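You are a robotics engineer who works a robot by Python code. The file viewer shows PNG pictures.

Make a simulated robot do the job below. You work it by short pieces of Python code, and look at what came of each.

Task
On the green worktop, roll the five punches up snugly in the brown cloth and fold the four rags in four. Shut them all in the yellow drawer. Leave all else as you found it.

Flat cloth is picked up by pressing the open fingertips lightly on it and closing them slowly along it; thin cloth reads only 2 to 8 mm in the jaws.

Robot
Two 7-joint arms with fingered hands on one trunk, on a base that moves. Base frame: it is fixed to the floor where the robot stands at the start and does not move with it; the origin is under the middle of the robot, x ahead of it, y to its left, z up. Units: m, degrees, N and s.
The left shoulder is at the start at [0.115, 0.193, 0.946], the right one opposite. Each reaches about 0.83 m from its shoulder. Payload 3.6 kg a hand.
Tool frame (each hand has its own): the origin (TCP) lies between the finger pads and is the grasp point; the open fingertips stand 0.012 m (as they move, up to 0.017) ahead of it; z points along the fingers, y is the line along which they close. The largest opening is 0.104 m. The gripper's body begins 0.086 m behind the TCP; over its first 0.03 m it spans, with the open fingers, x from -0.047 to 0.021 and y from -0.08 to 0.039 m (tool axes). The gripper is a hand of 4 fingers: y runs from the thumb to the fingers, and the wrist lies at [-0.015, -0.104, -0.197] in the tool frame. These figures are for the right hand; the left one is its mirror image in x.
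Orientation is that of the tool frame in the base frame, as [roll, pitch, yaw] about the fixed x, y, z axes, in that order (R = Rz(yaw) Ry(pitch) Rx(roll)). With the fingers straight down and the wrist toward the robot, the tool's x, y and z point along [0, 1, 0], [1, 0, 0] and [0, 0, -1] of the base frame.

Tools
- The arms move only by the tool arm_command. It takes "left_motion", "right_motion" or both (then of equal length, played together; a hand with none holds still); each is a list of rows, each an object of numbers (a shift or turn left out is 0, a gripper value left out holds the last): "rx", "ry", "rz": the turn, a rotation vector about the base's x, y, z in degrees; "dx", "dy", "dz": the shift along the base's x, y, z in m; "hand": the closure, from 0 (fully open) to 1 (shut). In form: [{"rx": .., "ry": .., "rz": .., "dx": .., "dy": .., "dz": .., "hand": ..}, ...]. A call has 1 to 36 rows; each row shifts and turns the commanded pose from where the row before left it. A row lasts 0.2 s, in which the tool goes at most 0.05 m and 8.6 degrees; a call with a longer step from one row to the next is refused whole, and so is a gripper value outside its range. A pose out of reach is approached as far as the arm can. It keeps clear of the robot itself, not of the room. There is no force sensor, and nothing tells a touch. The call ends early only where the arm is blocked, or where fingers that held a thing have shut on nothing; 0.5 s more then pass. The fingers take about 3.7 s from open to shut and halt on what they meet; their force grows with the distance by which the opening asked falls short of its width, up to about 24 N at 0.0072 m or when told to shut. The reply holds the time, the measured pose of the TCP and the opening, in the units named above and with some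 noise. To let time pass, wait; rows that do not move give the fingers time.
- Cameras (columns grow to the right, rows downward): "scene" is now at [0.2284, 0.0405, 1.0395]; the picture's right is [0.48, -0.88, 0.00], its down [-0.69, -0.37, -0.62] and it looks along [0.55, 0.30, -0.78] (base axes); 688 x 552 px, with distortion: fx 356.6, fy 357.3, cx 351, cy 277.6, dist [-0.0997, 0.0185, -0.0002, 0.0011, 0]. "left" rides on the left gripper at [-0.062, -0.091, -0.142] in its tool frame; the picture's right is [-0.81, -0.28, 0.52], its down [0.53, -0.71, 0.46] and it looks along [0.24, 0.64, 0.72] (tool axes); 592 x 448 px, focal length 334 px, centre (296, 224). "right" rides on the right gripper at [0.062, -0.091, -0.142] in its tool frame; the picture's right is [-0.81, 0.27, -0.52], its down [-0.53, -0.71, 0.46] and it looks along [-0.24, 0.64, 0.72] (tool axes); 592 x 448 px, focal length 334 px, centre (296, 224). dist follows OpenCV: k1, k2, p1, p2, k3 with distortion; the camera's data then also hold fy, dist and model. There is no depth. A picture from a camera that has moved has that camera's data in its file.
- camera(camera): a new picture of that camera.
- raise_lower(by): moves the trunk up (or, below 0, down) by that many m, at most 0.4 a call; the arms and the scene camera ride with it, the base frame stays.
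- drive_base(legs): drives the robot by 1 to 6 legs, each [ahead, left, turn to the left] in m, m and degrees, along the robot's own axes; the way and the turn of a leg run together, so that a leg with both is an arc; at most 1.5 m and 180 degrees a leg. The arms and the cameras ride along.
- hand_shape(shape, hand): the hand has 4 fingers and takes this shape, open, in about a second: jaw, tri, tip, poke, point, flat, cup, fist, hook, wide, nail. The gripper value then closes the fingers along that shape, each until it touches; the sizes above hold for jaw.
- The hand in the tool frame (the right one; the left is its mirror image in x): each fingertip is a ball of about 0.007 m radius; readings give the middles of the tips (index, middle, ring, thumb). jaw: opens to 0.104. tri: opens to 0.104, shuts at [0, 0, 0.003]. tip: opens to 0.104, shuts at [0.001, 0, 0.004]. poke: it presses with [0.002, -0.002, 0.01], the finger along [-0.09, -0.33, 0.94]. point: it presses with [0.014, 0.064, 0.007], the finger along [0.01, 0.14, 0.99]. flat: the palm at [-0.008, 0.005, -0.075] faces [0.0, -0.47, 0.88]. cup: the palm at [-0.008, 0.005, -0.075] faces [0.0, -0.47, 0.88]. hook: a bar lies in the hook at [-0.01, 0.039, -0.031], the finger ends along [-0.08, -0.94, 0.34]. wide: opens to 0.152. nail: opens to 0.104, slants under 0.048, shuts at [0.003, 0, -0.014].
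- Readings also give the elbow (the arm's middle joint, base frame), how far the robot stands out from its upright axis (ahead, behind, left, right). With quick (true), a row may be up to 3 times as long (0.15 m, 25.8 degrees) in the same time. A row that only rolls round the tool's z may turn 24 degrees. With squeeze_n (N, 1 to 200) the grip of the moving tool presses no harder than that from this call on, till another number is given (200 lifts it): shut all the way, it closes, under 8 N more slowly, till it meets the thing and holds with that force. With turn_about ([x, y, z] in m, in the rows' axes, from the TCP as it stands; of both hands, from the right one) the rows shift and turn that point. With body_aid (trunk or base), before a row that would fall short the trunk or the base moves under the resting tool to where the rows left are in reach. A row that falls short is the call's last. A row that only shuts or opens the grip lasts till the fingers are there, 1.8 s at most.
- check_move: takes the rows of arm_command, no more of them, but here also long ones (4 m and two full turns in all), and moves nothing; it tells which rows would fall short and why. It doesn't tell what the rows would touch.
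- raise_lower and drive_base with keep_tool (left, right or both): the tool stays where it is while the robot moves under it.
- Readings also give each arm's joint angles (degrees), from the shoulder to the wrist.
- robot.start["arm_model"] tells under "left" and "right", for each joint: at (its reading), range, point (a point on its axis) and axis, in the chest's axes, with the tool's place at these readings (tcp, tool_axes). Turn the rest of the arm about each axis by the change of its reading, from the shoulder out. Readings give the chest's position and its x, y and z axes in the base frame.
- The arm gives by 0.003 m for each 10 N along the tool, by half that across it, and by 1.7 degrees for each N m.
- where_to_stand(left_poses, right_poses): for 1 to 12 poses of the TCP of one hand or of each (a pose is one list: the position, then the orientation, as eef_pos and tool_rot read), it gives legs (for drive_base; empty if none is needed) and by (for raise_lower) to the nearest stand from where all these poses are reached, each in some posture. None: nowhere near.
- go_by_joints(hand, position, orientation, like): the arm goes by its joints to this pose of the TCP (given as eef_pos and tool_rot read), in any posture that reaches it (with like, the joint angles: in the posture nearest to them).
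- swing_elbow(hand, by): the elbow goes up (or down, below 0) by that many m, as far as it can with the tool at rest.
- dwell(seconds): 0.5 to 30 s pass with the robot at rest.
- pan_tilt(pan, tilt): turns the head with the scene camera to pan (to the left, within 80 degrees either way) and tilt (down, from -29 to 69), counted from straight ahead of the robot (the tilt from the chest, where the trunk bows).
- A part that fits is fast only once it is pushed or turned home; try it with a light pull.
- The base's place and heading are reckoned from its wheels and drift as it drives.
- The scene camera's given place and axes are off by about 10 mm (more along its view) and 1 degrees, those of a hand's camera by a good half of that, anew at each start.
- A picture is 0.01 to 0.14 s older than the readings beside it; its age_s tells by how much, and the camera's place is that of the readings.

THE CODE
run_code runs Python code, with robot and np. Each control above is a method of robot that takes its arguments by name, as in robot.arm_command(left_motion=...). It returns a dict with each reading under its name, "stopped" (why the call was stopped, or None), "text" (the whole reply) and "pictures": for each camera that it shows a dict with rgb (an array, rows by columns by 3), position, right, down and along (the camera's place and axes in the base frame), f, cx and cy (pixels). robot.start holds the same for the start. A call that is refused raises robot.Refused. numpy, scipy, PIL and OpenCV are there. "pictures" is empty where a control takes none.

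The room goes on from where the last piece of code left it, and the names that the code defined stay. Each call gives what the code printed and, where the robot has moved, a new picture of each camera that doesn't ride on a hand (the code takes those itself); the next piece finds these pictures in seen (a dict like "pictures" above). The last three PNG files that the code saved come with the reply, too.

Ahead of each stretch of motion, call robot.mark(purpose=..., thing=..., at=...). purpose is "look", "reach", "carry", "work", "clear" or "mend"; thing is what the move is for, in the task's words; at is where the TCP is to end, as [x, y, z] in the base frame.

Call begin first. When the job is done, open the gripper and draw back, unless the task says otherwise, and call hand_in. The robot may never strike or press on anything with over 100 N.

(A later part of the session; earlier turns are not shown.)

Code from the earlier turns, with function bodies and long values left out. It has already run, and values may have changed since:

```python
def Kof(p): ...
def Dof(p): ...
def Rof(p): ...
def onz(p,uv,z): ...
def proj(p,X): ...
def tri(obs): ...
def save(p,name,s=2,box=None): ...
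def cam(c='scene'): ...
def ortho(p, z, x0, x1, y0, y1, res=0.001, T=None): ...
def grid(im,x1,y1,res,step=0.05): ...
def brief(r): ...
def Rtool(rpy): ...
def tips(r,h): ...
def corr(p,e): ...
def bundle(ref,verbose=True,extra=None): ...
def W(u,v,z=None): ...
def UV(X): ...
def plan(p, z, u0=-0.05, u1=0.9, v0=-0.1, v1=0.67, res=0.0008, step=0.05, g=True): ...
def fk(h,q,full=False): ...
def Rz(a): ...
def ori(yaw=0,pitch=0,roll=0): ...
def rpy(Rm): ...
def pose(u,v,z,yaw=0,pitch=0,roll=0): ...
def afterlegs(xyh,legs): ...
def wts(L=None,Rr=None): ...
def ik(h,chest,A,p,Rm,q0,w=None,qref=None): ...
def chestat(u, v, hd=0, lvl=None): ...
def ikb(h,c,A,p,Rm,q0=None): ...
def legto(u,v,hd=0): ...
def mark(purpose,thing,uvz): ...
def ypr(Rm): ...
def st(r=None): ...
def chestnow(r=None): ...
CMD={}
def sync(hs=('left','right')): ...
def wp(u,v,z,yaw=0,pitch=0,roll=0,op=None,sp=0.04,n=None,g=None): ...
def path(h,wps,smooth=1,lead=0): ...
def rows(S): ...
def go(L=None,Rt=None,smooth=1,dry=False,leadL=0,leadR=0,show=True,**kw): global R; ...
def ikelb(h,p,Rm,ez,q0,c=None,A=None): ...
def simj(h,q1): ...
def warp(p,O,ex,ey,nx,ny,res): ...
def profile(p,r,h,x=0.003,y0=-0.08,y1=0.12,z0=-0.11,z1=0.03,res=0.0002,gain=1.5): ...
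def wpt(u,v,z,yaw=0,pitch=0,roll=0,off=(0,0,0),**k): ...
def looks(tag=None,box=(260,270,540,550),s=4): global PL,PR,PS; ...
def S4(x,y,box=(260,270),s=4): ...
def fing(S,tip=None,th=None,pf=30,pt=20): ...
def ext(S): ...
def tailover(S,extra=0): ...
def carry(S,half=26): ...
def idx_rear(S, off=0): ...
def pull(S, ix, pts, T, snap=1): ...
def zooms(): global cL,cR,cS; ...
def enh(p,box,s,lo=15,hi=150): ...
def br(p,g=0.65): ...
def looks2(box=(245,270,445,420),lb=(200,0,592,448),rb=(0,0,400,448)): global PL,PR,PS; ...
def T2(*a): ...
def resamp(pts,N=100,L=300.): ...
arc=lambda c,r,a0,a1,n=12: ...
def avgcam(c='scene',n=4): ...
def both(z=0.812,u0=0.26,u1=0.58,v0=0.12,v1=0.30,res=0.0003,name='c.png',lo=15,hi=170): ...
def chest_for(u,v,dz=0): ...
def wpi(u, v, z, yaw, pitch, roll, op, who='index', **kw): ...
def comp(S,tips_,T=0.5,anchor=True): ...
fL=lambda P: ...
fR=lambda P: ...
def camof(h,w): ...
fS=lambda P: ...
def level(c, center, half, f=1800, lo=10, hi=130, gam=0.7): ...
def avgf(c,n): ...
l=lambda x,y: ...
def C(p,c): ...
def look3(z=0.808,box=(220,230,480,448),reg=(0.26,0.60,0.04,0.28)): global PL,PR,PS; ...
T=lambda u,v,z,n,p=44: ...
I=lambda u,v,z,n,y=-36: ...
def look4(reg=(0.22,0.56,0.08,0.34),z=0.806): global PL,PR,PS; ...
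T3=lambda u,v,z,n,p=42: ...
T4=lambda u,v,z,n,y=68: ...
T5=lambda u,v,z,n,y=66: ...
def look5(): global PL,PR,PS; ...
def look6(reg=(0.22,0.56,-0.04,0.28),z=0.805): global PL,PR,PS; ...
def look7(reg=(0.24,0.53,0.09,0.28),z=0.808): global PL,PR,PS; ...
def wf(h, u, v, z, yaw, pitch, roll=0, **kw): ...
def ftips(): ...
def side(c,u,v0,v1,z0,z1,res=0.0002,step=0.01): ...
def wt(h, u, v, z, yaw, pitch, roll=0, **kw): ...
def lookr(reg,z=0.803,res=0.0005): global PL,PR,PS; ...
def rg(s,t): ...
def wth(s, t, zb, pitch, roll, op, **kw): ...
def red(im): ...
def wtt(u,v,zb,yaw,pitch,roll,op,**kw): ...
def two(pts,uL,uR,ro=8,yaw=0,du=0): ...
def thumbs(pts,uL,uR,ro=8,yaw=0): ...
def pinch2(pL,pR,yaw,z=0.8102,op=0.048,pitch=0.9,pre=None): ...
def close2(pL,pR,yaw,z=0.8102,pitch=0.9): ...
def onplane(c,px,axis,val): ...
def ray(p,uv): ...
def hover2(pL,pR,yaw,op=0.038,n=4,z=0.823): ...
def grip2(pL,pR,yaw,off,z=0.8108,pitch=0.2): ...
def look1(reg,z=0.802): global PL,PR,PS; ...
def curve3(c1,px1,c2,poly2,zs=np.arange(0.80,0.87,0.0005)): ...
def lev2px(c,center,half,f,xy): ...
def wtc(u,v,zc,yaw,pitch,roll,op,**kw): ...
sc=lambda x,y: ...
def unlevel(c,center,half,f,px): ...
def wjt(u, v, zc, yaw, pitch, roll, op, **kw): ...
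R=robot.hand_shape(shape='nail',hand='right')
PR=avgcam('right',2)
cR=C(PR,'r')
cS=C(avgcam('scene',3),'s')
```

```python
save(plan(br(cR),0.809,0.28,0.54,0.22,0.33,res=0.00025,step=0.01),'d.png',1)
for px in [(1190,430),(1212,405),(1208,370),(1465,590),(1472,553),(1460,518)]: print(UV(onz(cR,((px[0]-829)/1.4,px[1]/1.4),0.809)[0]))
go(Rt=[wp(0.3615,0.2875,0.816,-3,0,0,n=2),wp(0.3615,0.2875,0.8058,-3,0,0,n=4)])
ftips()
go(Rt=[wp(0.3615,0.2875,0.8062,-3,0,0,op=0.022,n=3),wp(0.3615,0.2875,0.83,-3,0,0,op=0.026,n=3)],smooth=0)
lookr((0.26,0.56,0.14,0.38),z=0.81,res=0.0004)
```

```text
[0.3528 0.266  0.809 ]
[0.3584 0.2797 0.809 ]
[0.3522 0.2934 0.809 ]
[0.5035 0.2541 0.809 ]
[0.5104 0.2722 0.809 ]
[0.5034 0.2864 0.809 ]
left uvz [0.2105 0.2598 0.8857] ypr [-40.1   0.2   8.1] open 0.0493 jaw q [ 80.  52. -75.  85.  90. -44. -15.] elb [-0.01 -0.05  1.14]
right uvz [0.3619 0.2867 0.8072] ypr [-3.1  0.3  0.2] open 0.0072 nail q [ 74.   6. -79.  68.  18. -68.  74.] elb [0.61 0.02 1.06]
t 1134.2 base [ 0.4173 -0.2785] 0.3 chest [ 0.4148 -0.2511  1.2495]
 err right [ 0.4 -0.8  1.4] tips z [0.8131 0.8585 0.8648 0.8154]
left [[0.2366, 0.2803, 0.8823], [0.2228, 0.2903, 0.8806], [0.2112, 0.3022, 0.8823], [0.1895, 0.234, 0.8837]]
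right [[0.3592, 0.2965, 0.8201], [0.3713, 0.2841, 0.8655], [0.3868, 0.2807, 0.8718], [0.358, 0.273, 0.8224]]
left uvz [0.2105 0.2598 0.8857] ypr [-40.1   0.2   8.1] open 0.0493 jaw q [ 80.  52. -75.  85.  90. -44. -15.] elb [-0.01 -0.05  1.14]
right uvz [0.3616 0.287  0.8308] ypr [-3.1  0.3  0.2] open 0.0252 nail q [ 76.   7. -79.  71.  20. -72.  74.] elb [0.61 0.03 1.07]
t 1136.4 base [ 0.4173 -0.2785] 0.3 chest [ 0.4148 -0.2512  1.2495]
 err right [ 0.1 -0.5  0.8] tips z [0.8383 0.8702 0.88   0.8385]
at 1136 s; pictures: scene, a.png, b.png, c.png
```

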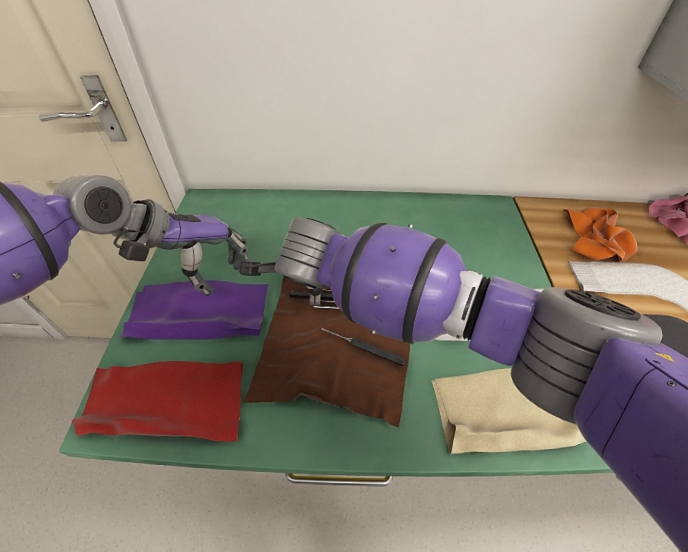

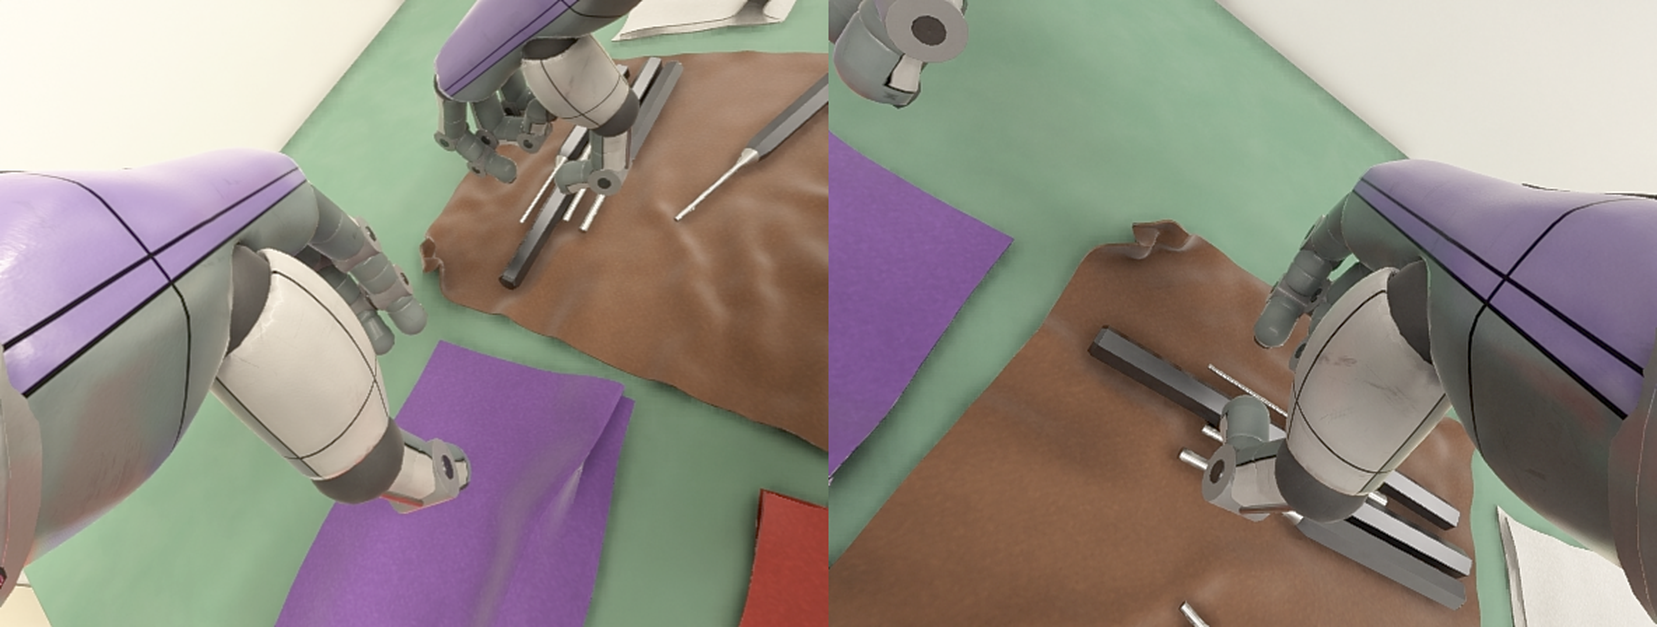

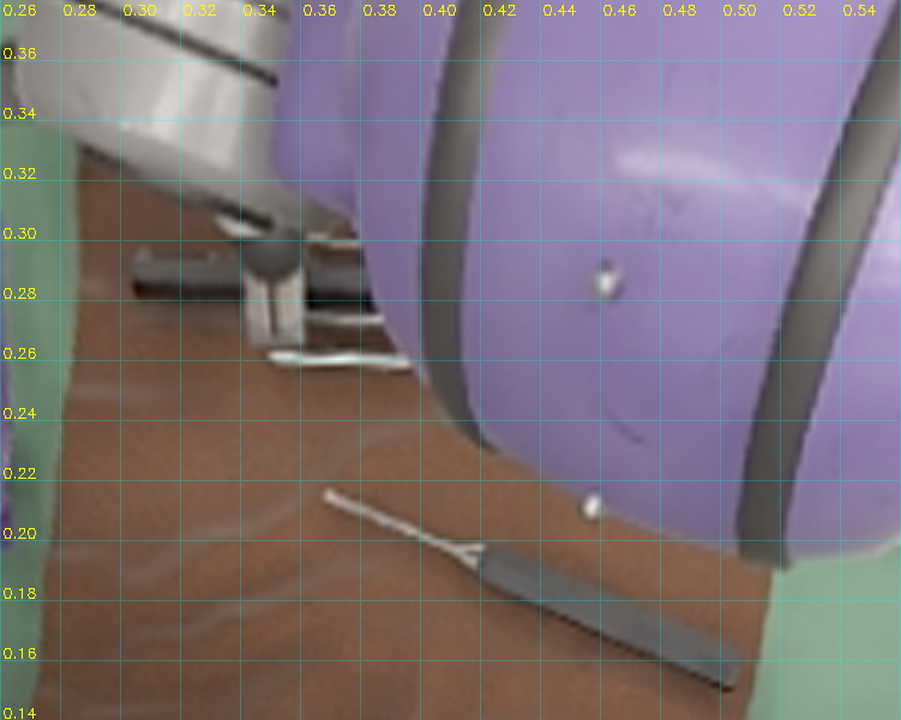

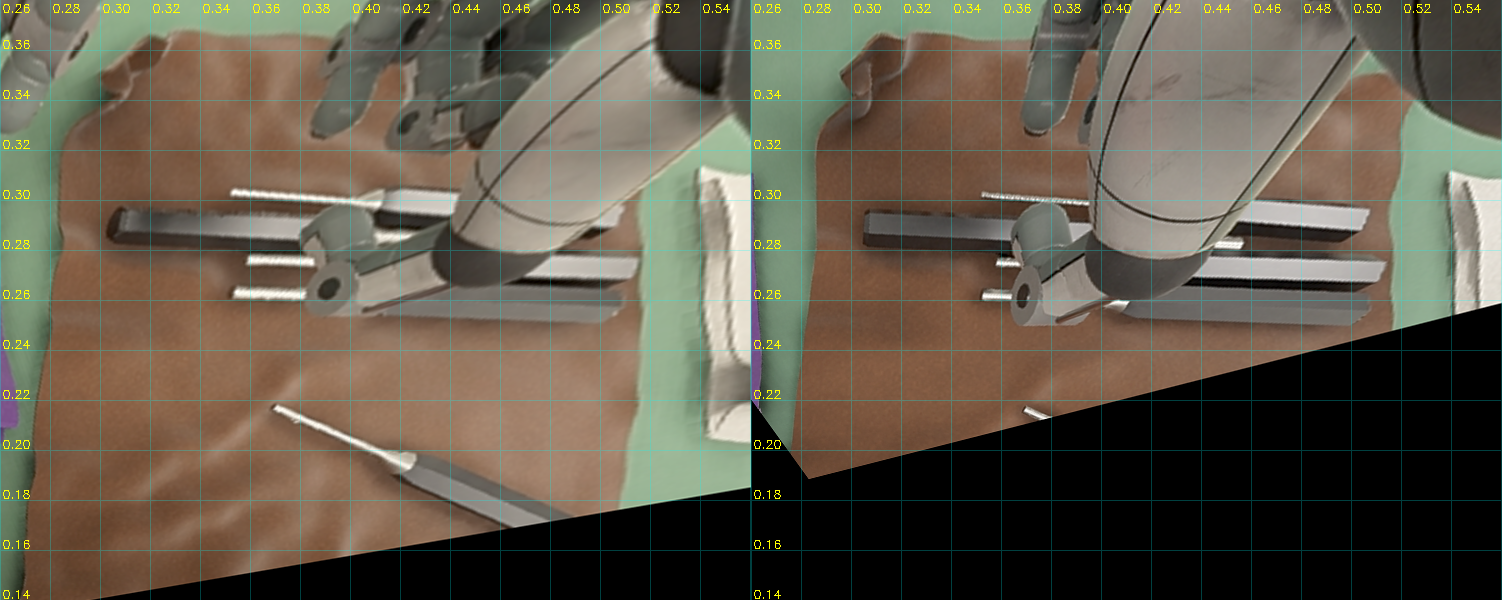

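```python
mark('reach','last loose punch',(0.4523,0.178,0.795))
go(Rt=[wp(0.41,0.22,0.842,78,0,0,op=0.026,n=11),wp(0.4523,0.178,0.826,155.3,0,0,op=0.025,n=10),wp(0.4523,0.178,0.82,155.3,0,0,n=2)])
ftips()
lookr((0.30,0.54,0.12,0.32),z=0.809,res=0.0003)
```

```text
left uvz [0.2106 0.2597 0.8857] ypr [-40.1   0.2   8.1] open 0.0493 jaw q [ 80.  52. -75.  84.  90. -44. -15.] elb [-0.01 -0.05  1.14]
right uvz [0.4528 0.1769 0.8209] ypr [155.3  -0.1   0.4] open 0.0255 nail q [  86.   12.  -89.   50.  107.  -89. -120.] elb [0.64 0.05 1.12]
t 1141.4 base [ 0.4173 -0.2785] 0.3 chest [ 0.4149 -0.2512  1.2497]
 err right [ 0.5 -1.1  0.9] tips z [0.8283 0.8604 0.8703 0.8287]
left [[0.2367, 0.2803, 0.8823], [0.2229, 0.2903, 0.8806], [0.2113, 0.3021, 0.8823], [0.1895, 0.2339, 0.8837]]
right [[0.4461, 0.158, 0.8353], [0.4459, 0.1839, 0.8674], [0.4337, 0.1931, 0.8773], [0.4629, 0.195, 0.8357]]
at 1141 s; pictures: scene, a.png, b.png, c.png
```

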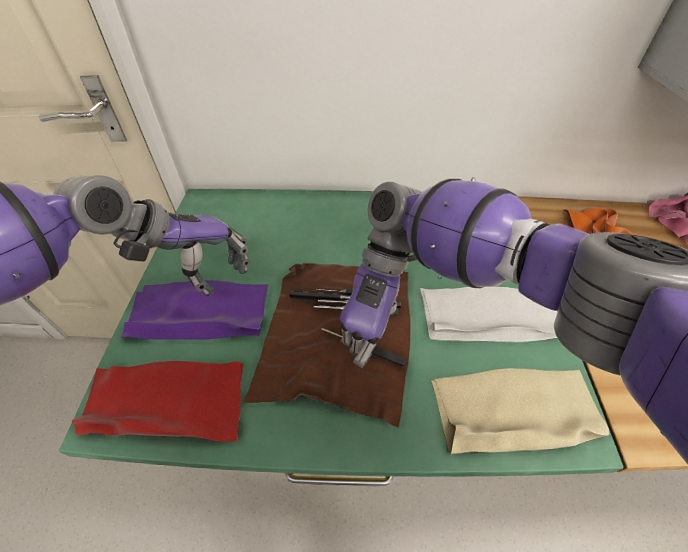

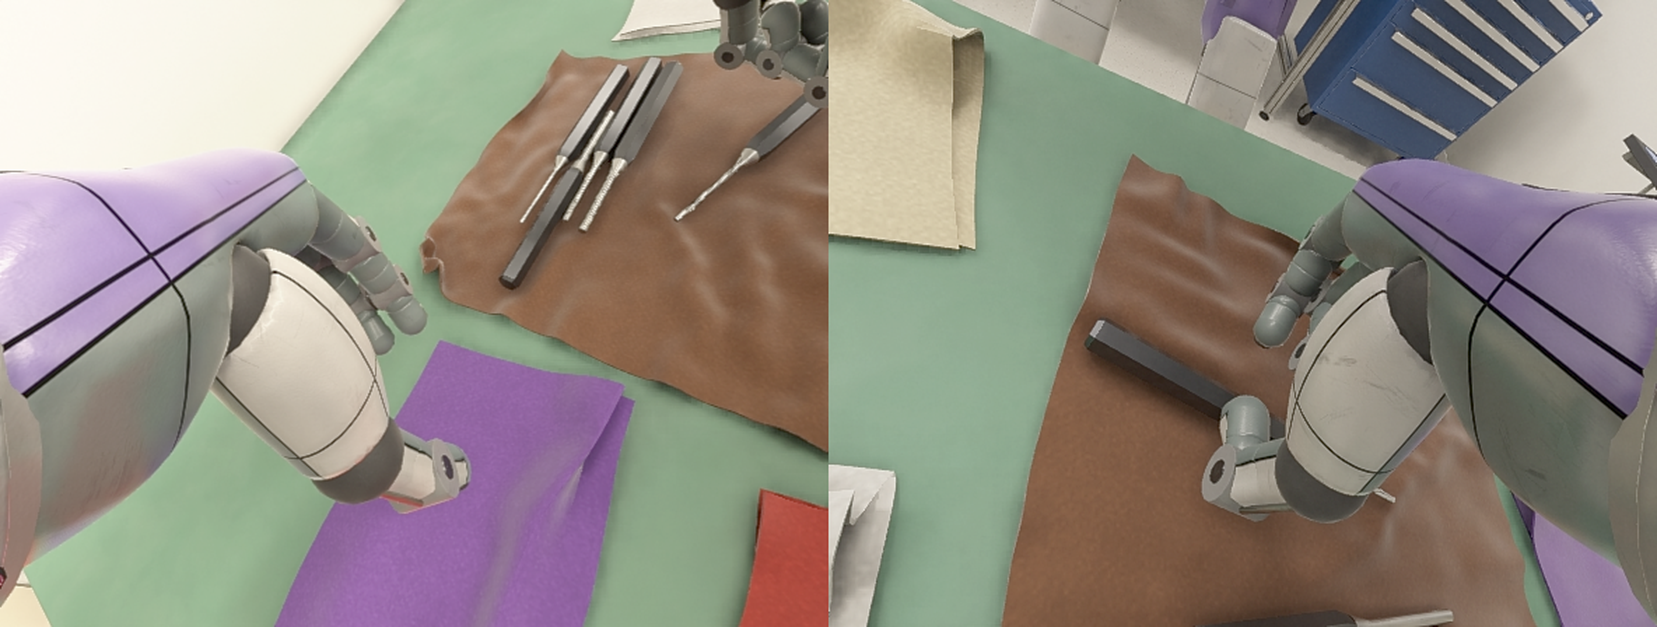

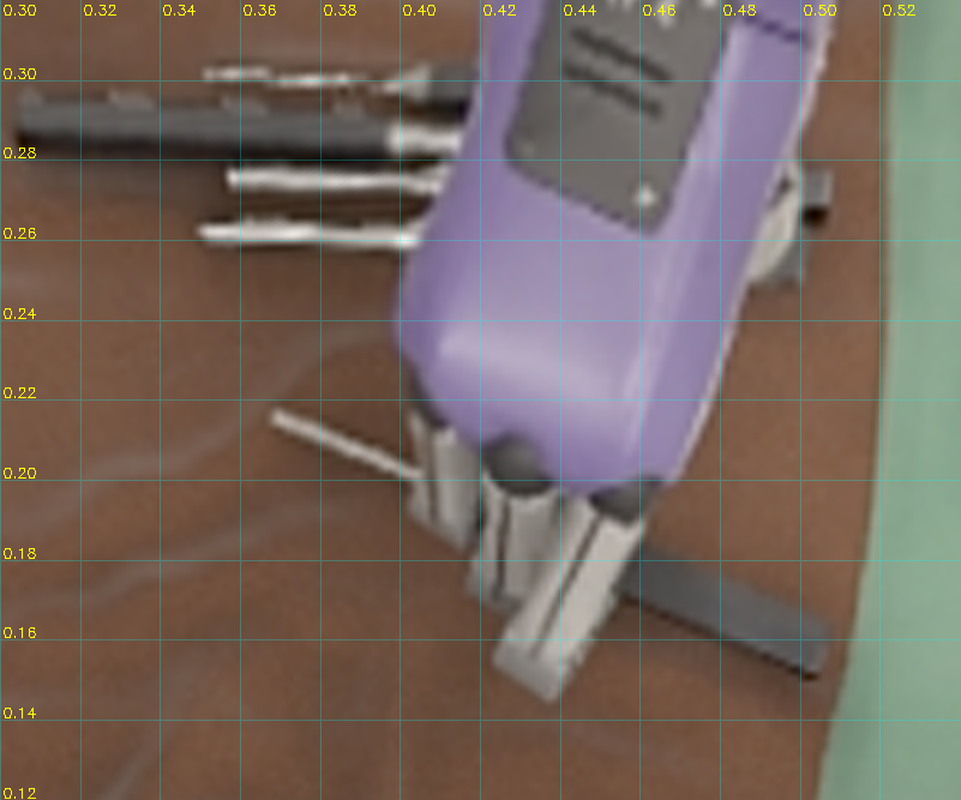

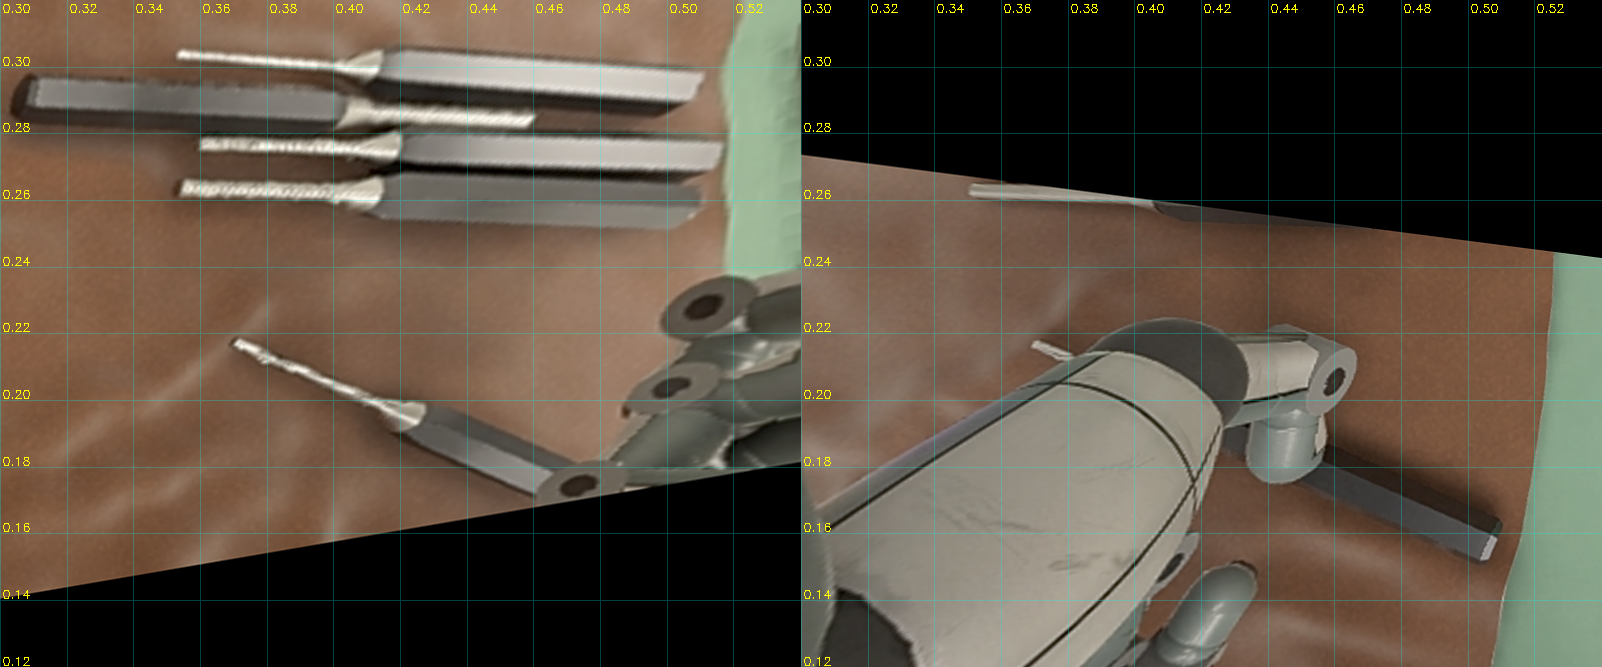

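```python
go(Rt=[wp(0.4548,0.1805,0.803,156.3,0,0,n=2),wp(0.4548,0.1805,0.7942,156.3,0,0,n=3)],smooth=0,squeeze_n=8)
try: go(Rt=[wp(0.4548,0.1805,0.7942,156.3,0,0,g=1,n=1)],smooth=0,squeeze_n=8,show=False)
except RuntimeError as e: print(e)
mark('carry','last punch, reversed',(0.357,0.269,0.806))
go(Rt=[wp(0.4548,0.1805,0.812,156.3,0,0,n=3)],smooth=0)
ftips()
assert R['right_opening']>0.005
go(Rt=[wp(0.452,0.184,0.829,150,0,0,n=2),wp(0.42,0.21,0.833,74,0,0,n=10),wp(0.358,0.269,0.824,-2,0,0,n=10),wp(0.358,0.269,0.824,-2,0,0,n=1)])
ftips()
lookr((0.26,0.56,0.20,0.38),z=0.8365,res=0.0004)
```

```text
left uvz [0.2105 0.2598 0.8858] ypr [-40.1   0.2   8.1] open 0.0493 jaw q [ 80.  52. -75.  84.  90. -44. -15.] elb [-0.01 -0.05  1.14]
right uvz [0.4558 0.1797 0.7952] ypr [156.1  -0.1   0.4] open 0.0255 nail q [  84.    8.  -89.   41.  106.  -89. -126.] elb [0.62 0.05 1.1 ]
t 1142.9 base [ 0.4173 -0.2785] 0.3 chest [ 0.4148 -0.2512  1.2497]
 err right [ 1.  -0.8  1. ] tips z [0.8026 0.8347 0.8446 0.803 ]
left uvz [0.2105 0.2598 0.8858] ypr [-40.1   0.2   8.1] open 0.0493 jaw q [ 80.  52. -75.  84.  90. -44. -15.] elb [-0.01 -0.05  1.14]
right uvz [0.4558 0.1797 0.8125] ypr [156.1  -0.1   0.4] open 0.0064 nail q [  85.   10.  -88.   46.  106.  -90. -123.] elb [0.63 0.05 1.11]
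t 1145.5 base [ 0.4173 -0.2785] 0.3 chest [ 0.4149 -0.2512  1.2497]
 err right [ 1.  -0.8  0.5] tips z [0.8187 0.8637 0.8705 0.8205]
left [[0.2366, 0.2803, 0.8824], [0.2228, 0.2903, 0.8807], [0.2112, 0.3022, 0.8824], [0.1895, 0.234, 0.8838]]
right [[0.4545, 0.1692, 0.8257], [0.4505, 0.186, 0.8707], [0.4352, 0.1942, 0.8775], [0.4629, 0.1921, 0.8275]]
left uvz [0.2106 0.2599 0.8858] ypr [-40.1   0.2   8.1] open 0.0493 jaw q [ 80.  52. -75.  85.  90. -44. -15.] elb [-0.01 -0.05  1.14]
right uvz [0.3588 0.2684 0.8246] ypr [-2.1 -0.2  0.1] open 0.0064 nail q [ 75.   8. -80.  75.  19. -73.  75.] elb [0.62 0.03 1.06]
t 1150.5 base [ 0.4173 -0.2785] 0.3 chest [ 0.4149 -0.251   1.2492]
 err right [ 0.8 -0.6  0.6] tips z [0.8308 0.8757 0.8825 0.8326]
left [[0.2366, 0.2804, 0.8824], [0.2229, 0.2904, 0.8807], [0.2113, 0.3023, 0.8824], [0.1895, 0.2341, 0.8838]]
right [[0.3561, 0.2787, 0.8378], [0.3663, 0.2646, 0.8827], [0.3836, 0.2627, 0.8895], [0.3568, 0.2542, 0.8396]]
at 1151 s; pictures: scene, a.png, b.png, c.png
```

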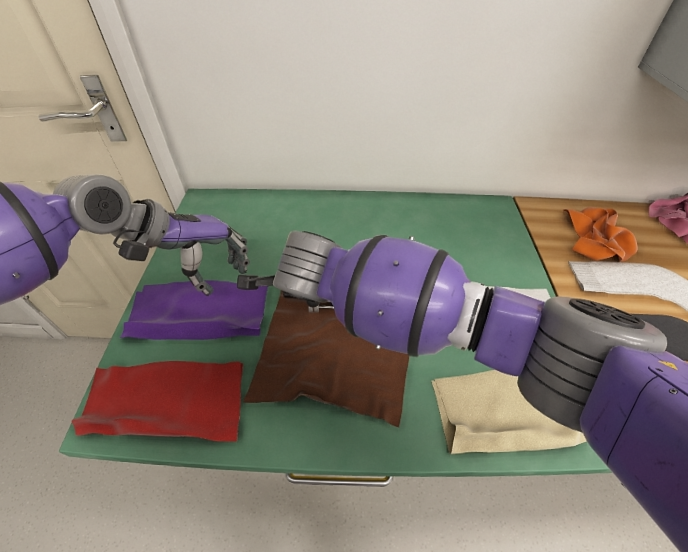

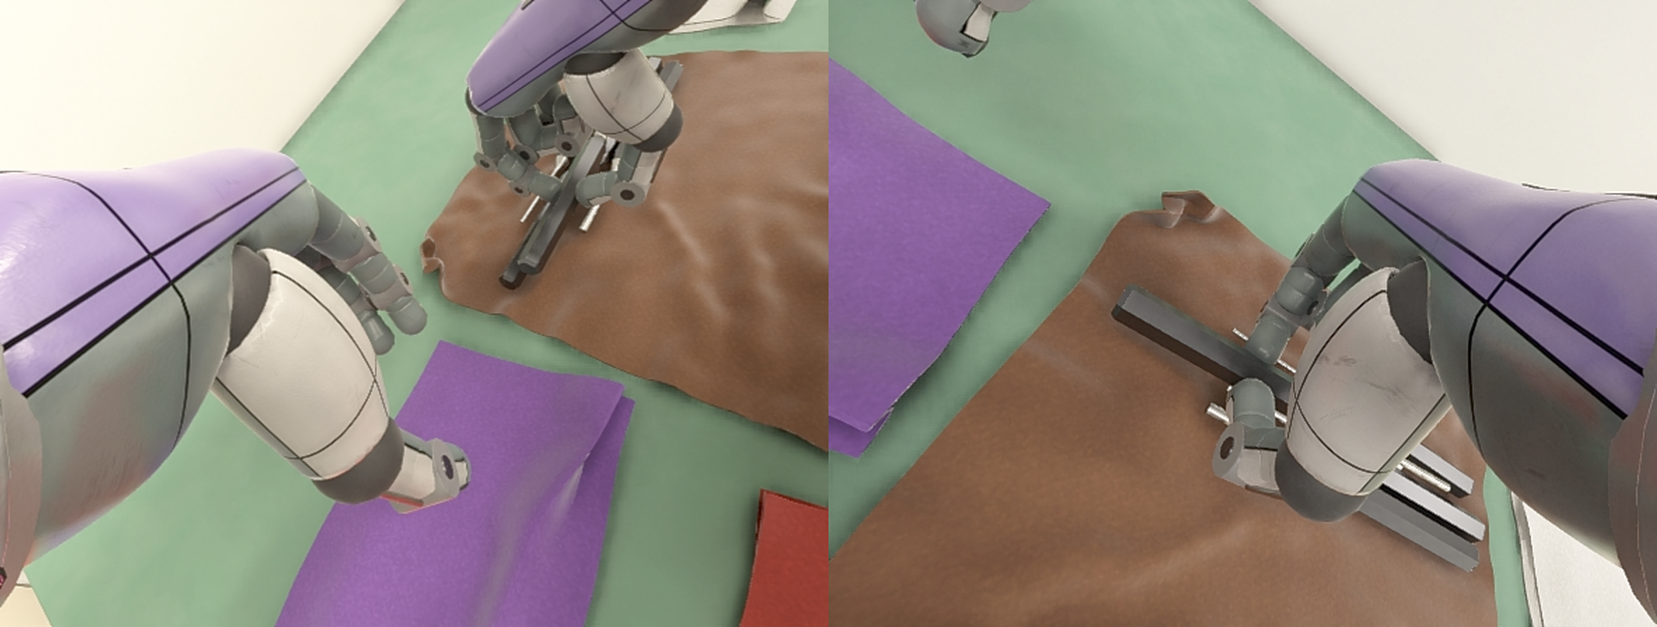

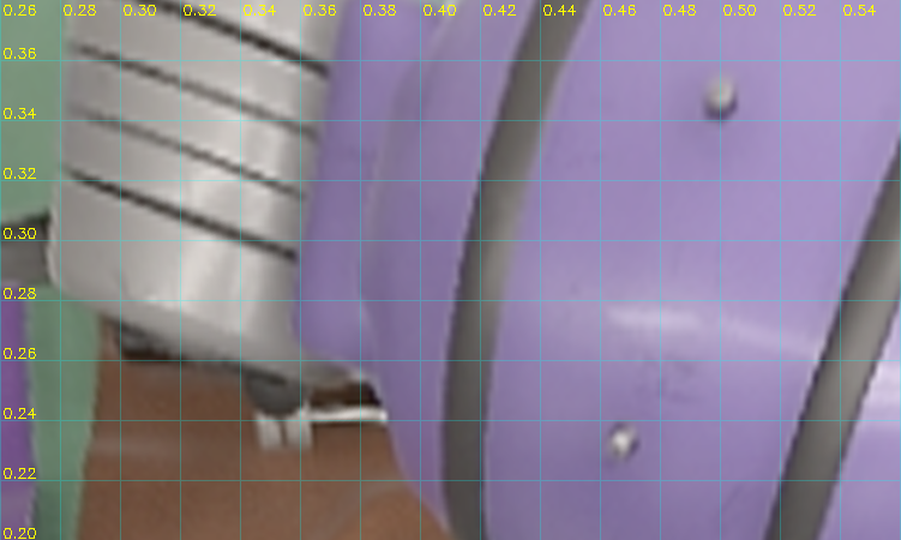

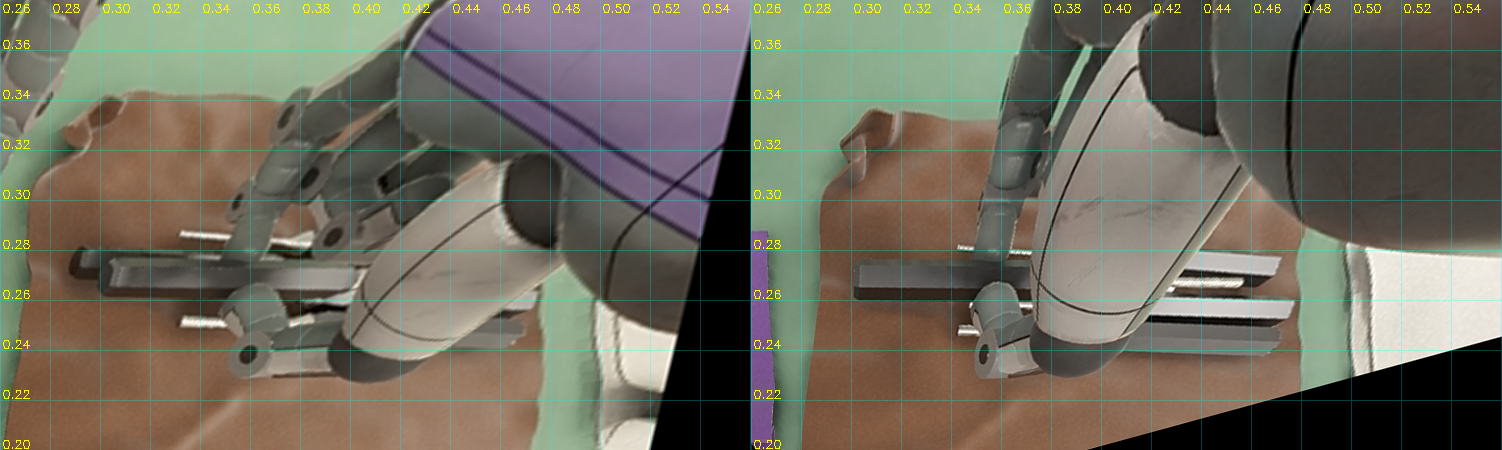

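```python
go(Rt=[wp(0.3615,0.2705,0.817,-3.5,0,0,n=2),wp(0.3615,0.2705,0.8088,-3.5,0,0,n=3)])
ftips()
mark('clear','punches',(0.53,0.27,0.86))
go(Rt=[wp(0.3615,0.2705,0.8095,-3.5,0,0,op=0.022,n=3),wp(0.3615,0.2705,0.835,-3.5,0,0,op=0.026,n=3)],smooth=0,show=False)
go(Rt=[wp(0.45,0.272,0.86,10,0,0,n=3),wp(0.535,0.275,0.86,22,0,-4,n=3)])
lookr((0.24,0.58,0.02,0.40),z=0.809,res=0.0004)
```

```text
left uvz [0.2105 0.2598 0.8857] ypr [-40.1   0.2   8.1] open 0.0493 jaw q [ 80.  52. -75.  85.  90. -44. -15.] elb [-0.01 -0.05  1.14]
right uvz [0.3629 0.2703 0.8091] ypr [-3.6 -0.2  0.1] open 0.0064 nail q [ 74.   8. -80.  73.  18. -72.  76.] elb [0.62 0.02 1.06]
t 1151.8 base [ 0.4173 -0.2785] 0.3 chest [ 0.4149 -0.2509  1.2492]
 err right [ 1.4 -0.2  0.3] tips z [0.8153 0.8602 0.867  0.8171]
left [[0.2366, 0.2803, 0.8823], [0.2228, 0.2903, 0.8806], [0.2112, 0.3022, 0.8823], [0.1895, 0.234, 0.8837]]
right [[0.3605, 0.2806, 0.8223], [0.3704, 0.2663, 0.8672], [0.3875, 0.264, 0.874], [0.3606, 0.2562, 0.8241]]
left uvz [0.2106 0.2597 0.8857] ypr [-40.1   0.2   8.1] open 0.0493 jaw q [ 80.  52. -75.  85.  90. -44. -15.] elb [-0.01 -0.05  1.14]
right uvz [0.5367 0.2748 0.8607] ypr [21.8  0.1 -3.8] open 0.0258 nail q [ 78.  43. -78.  92.  48. -47.  37.] elb [ 0.8  -0.02  1.12]
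t 1155.8 base [ 0.4173 -0.2785] 0.3 chest [ 0.415  -0.251   1.2494]
 err right [ 1.7 -0.2  0.7] tips z [0.8682 0.901  0.9087 0.869 ]
at 1156 s; pictures: scene, a.png, b.png, c.png
```

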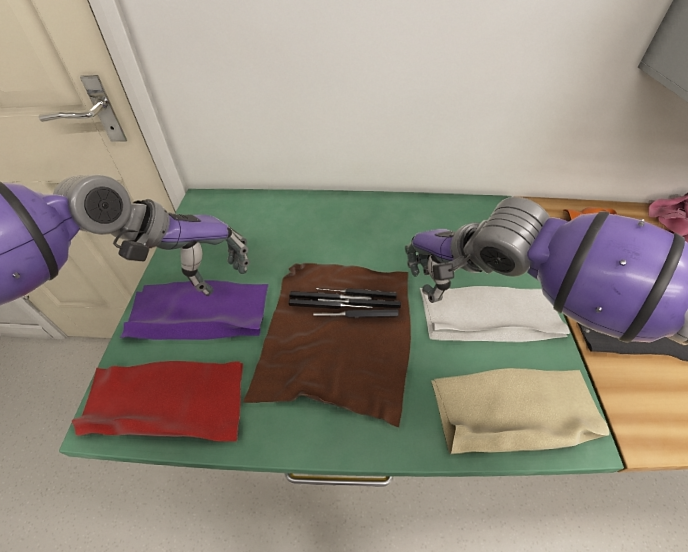

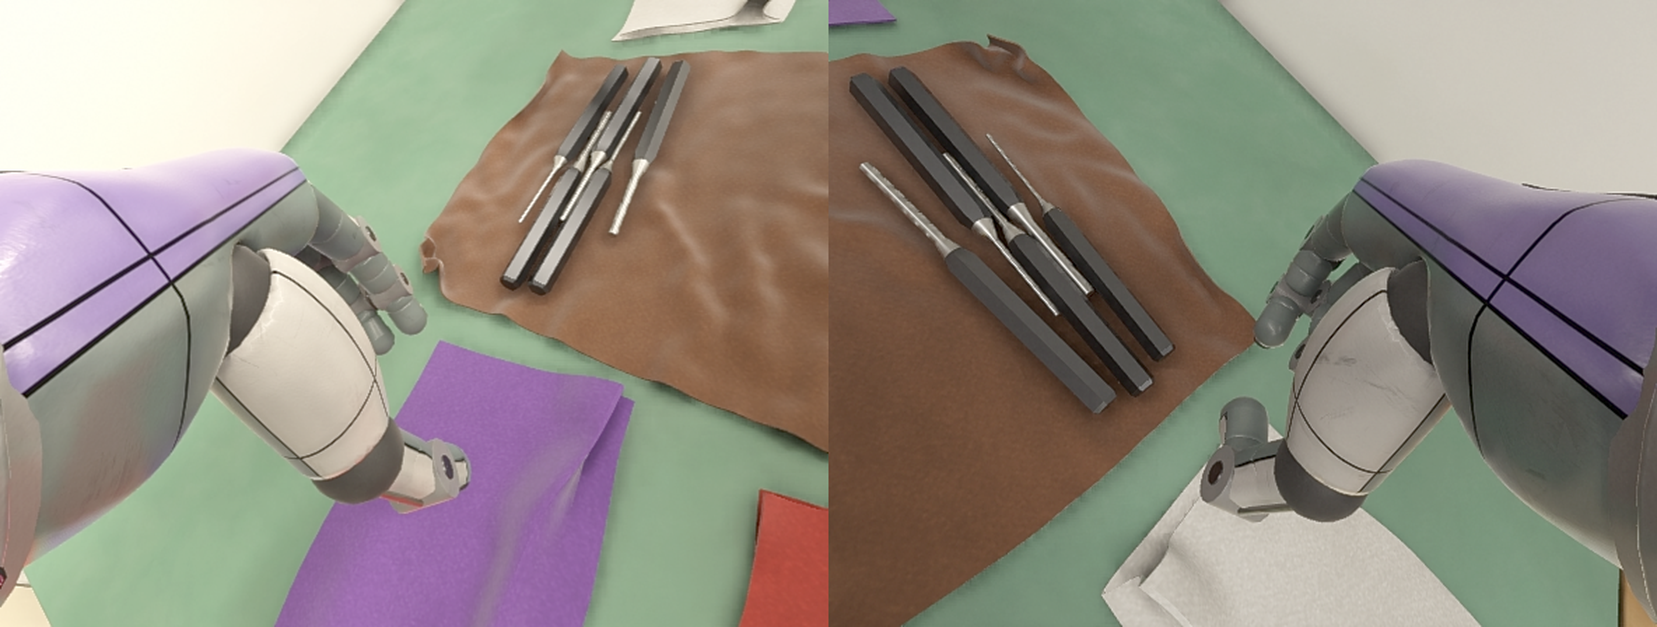

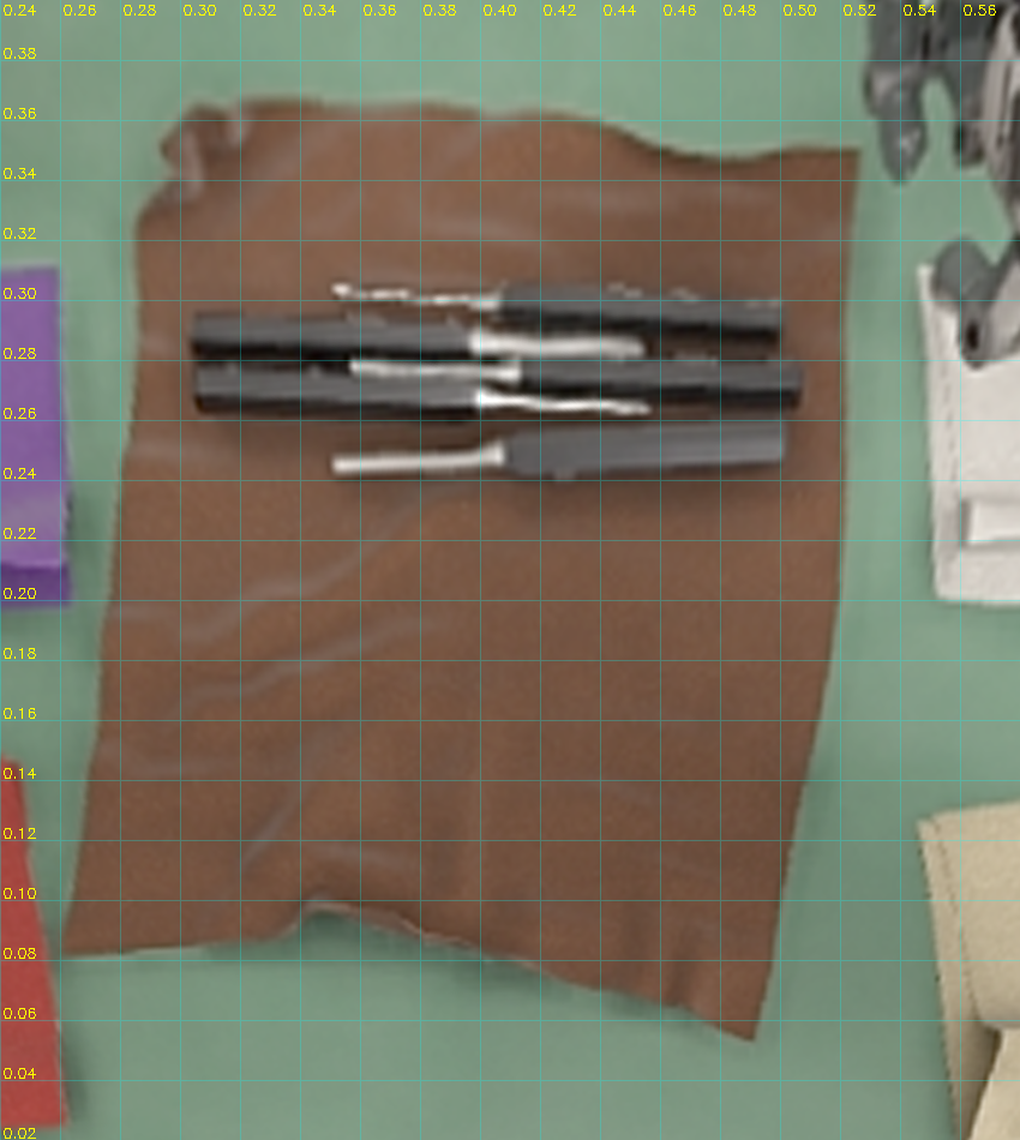

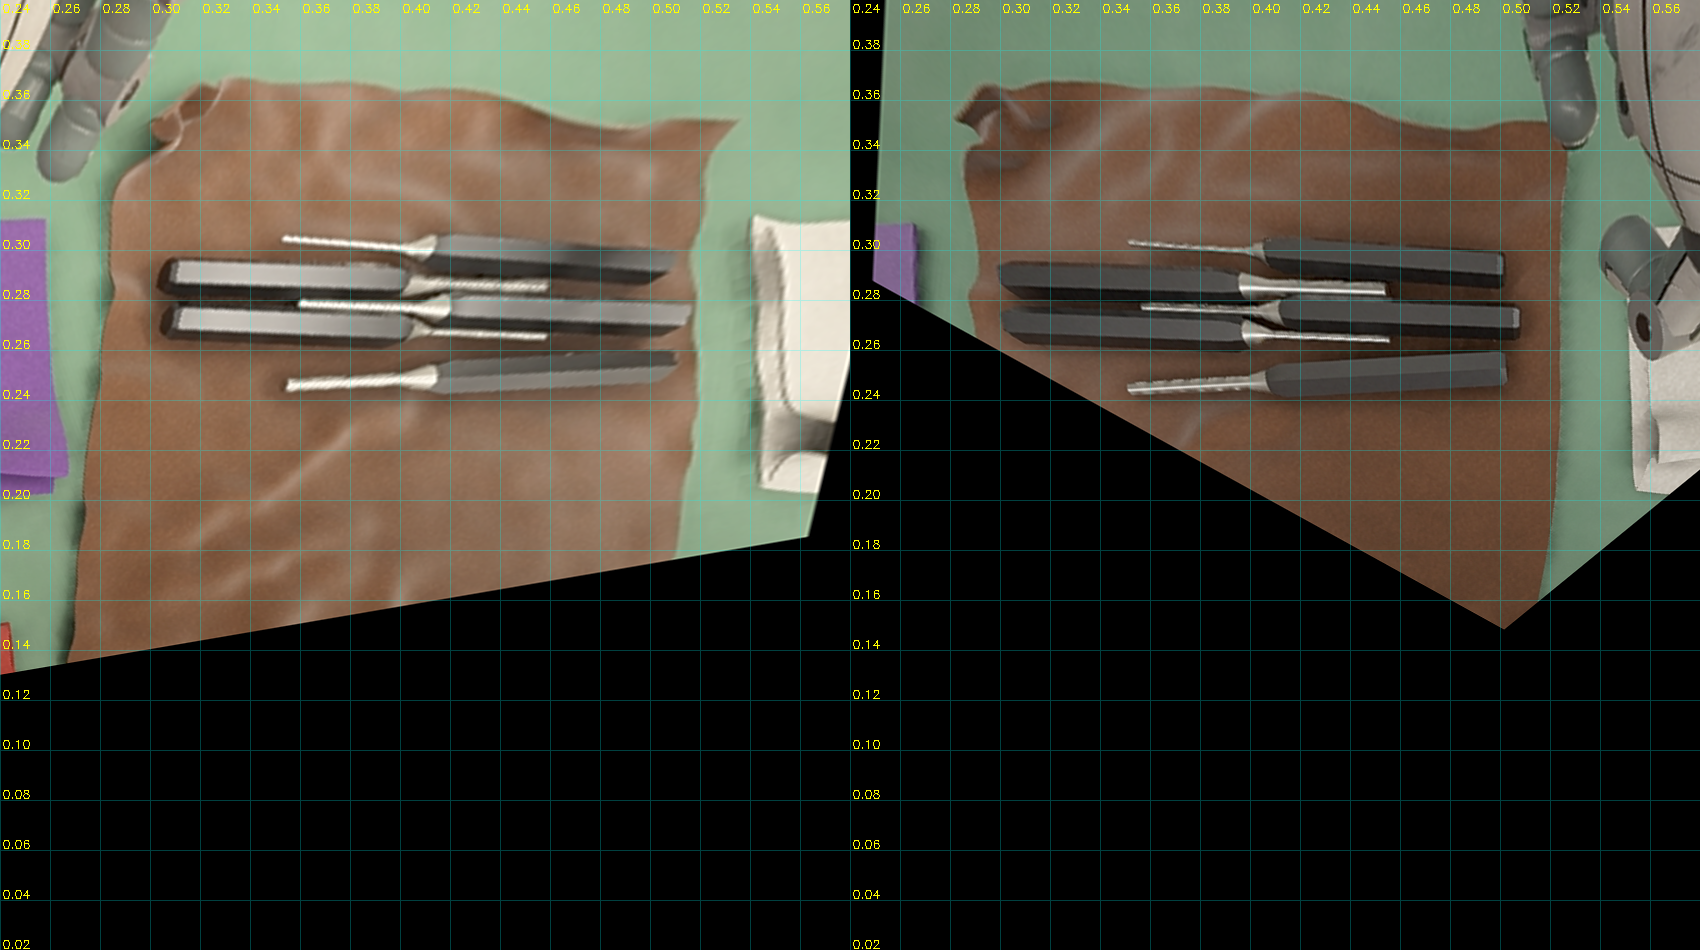

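```python
mark('work','brown cloth: line up the near part',(0.505,0.055,0.817))
R=robot.hand_shape(shape='tip',hand='right');sync(['right']);CMD['right'][2]=0
R=robot.hand_shape(shape='tip',hand='left');sync(['left']);CMD['left'][2]=0
go(Rt=[wp(0.50,0.14,0.862,8,-6,-6,op=0.05,n=5),wpi(0.477,0.080,0.826,0,-12,-8,0.04,n=4),wpi(0.477,0.080,0.826,0,-12,-8,0.04,n=1)],
   L=[wp(0.27,0.31,0.875,-20,0,8,op=0.05,n=5),wp(0.333,0.348,0.85,-4,0,8,op=0.03,n=5)])
off=UV(R['right_eef_pos'])-UV(CMD['right'][0])
go(Rt=[wpi(0.477,0.080,0.8076-off[2],0,-12,-8,0.04,n=3),wpi(0.477,0.080,0.8076-off[2],0,-12,-8,0.04,n=1)],smooth=0);ftips()
go(Rt=[wpi(0.507,0.079,0.8076-off[2],0,-12,-8,0.04,n=6)]);ftips()
lookr((0.24,0.58,0.02,0.40),z=0.805,res=0.0004)
```

```text
left uvz [0.3325 0.3477 0.849 ] ypr [-3.9  0.1  8.1] open 0.0331 tip q [ 81.  26. -77.  71.  42. -48.  53.] elb [0.11 0.02 1.1 ]
right uvz [0.477  0.054  0.8353] ypr [  0.2 -12.   -8. ] open 0.0386 tip q [ 60.  44. -80. 130.  22. -82.  86.] elb [ 0.8  -0.07  1.06]
t 1160.4 base [ 0.4173 -0.2785] 0.3 chest [ 0.4149 -0.251   1.2491]
 err left [-0.5 -0.3 -1. ] tips z [0.8377 0.8887 0.8935 0.8392]
 err right [-0.4 -0.3  0.3] tips z [0.8187 0.8735 0.8814 0.8316]
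left uvz [0.3323 0.3477 0.8494] ypr [-4.   0.2  8.1] open 0.0313 tip q [ 81.  26. -78.  71.  42. -48.  53.] elb [0.11 0.02 1.1 ]
right uvz [0.4774 0.0548 0.8175] ypr [  0.2 -11.8  -8. ] open 0.0394 tip q [ 60.  44. -82. 127.  20. -79.  87.] elb [ 0.8  -0.07  1.05]
t 1161.4 base [ 0.4173 -0.2784] 0.3 chest [ 0.4148 -0.2512  1.2494]
 err right [-0.1  0.5  1.2] tips z [0.8012 0.8557 0.862  0.8137]
left [[0.3356, 0.3701, 0.8452], [0.3166, 0.3442, 0.8961], [0.2995, 0.3422, 0.9009], [0.3316, 0.3249, 0.8469]]
right [[0.4771, 0.0799, 0.8082], [0.4925, 0.0606, 0.8627], [0.5097, 0.0585, 0.869], [0.4773, 0.0268, 0.8207]]
left uvz [0.3323 0.3475 0.8493] ypr [-4.   0.2  8.1] open 0.0313 tip q [ 81.  26. -78.  71.  42. -48.  53.] elb [0.11 0.02 1.1 ]
right uvz [0.5064 0.0537 0.818 ] ypr [  0.4 -11.7  -8.1] open 0.038 tip q [ 59.  50. -81. 129.  21. -75.  85.] elb [ 0.83 -0.09  1.07]
t 1163.1 base [ 0.4173 -0.2785] 0.3 chest [ 0.4147 -0.2513  1.2493]
 err right [-1.1  0.4  1.7] tips z [0.8016 0.8562 0.8624 0.8141]
left [[0.3356, 0.3699, 0.8451], [0.3166, 0.344, 0.896], [0.2994, 0.3421, 0.9008], [0.3315, 0.3247, 0.8468]]
right [[0.5058, 0.08, 0.8086], [0.5216, 0.0595, 0.8632], [0.5388, 0.0575, 0.8694], [0.5065, 0.0257, 0.8211]]
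at 1163 s; pictures: scene, a.png, b.png, c.png
```

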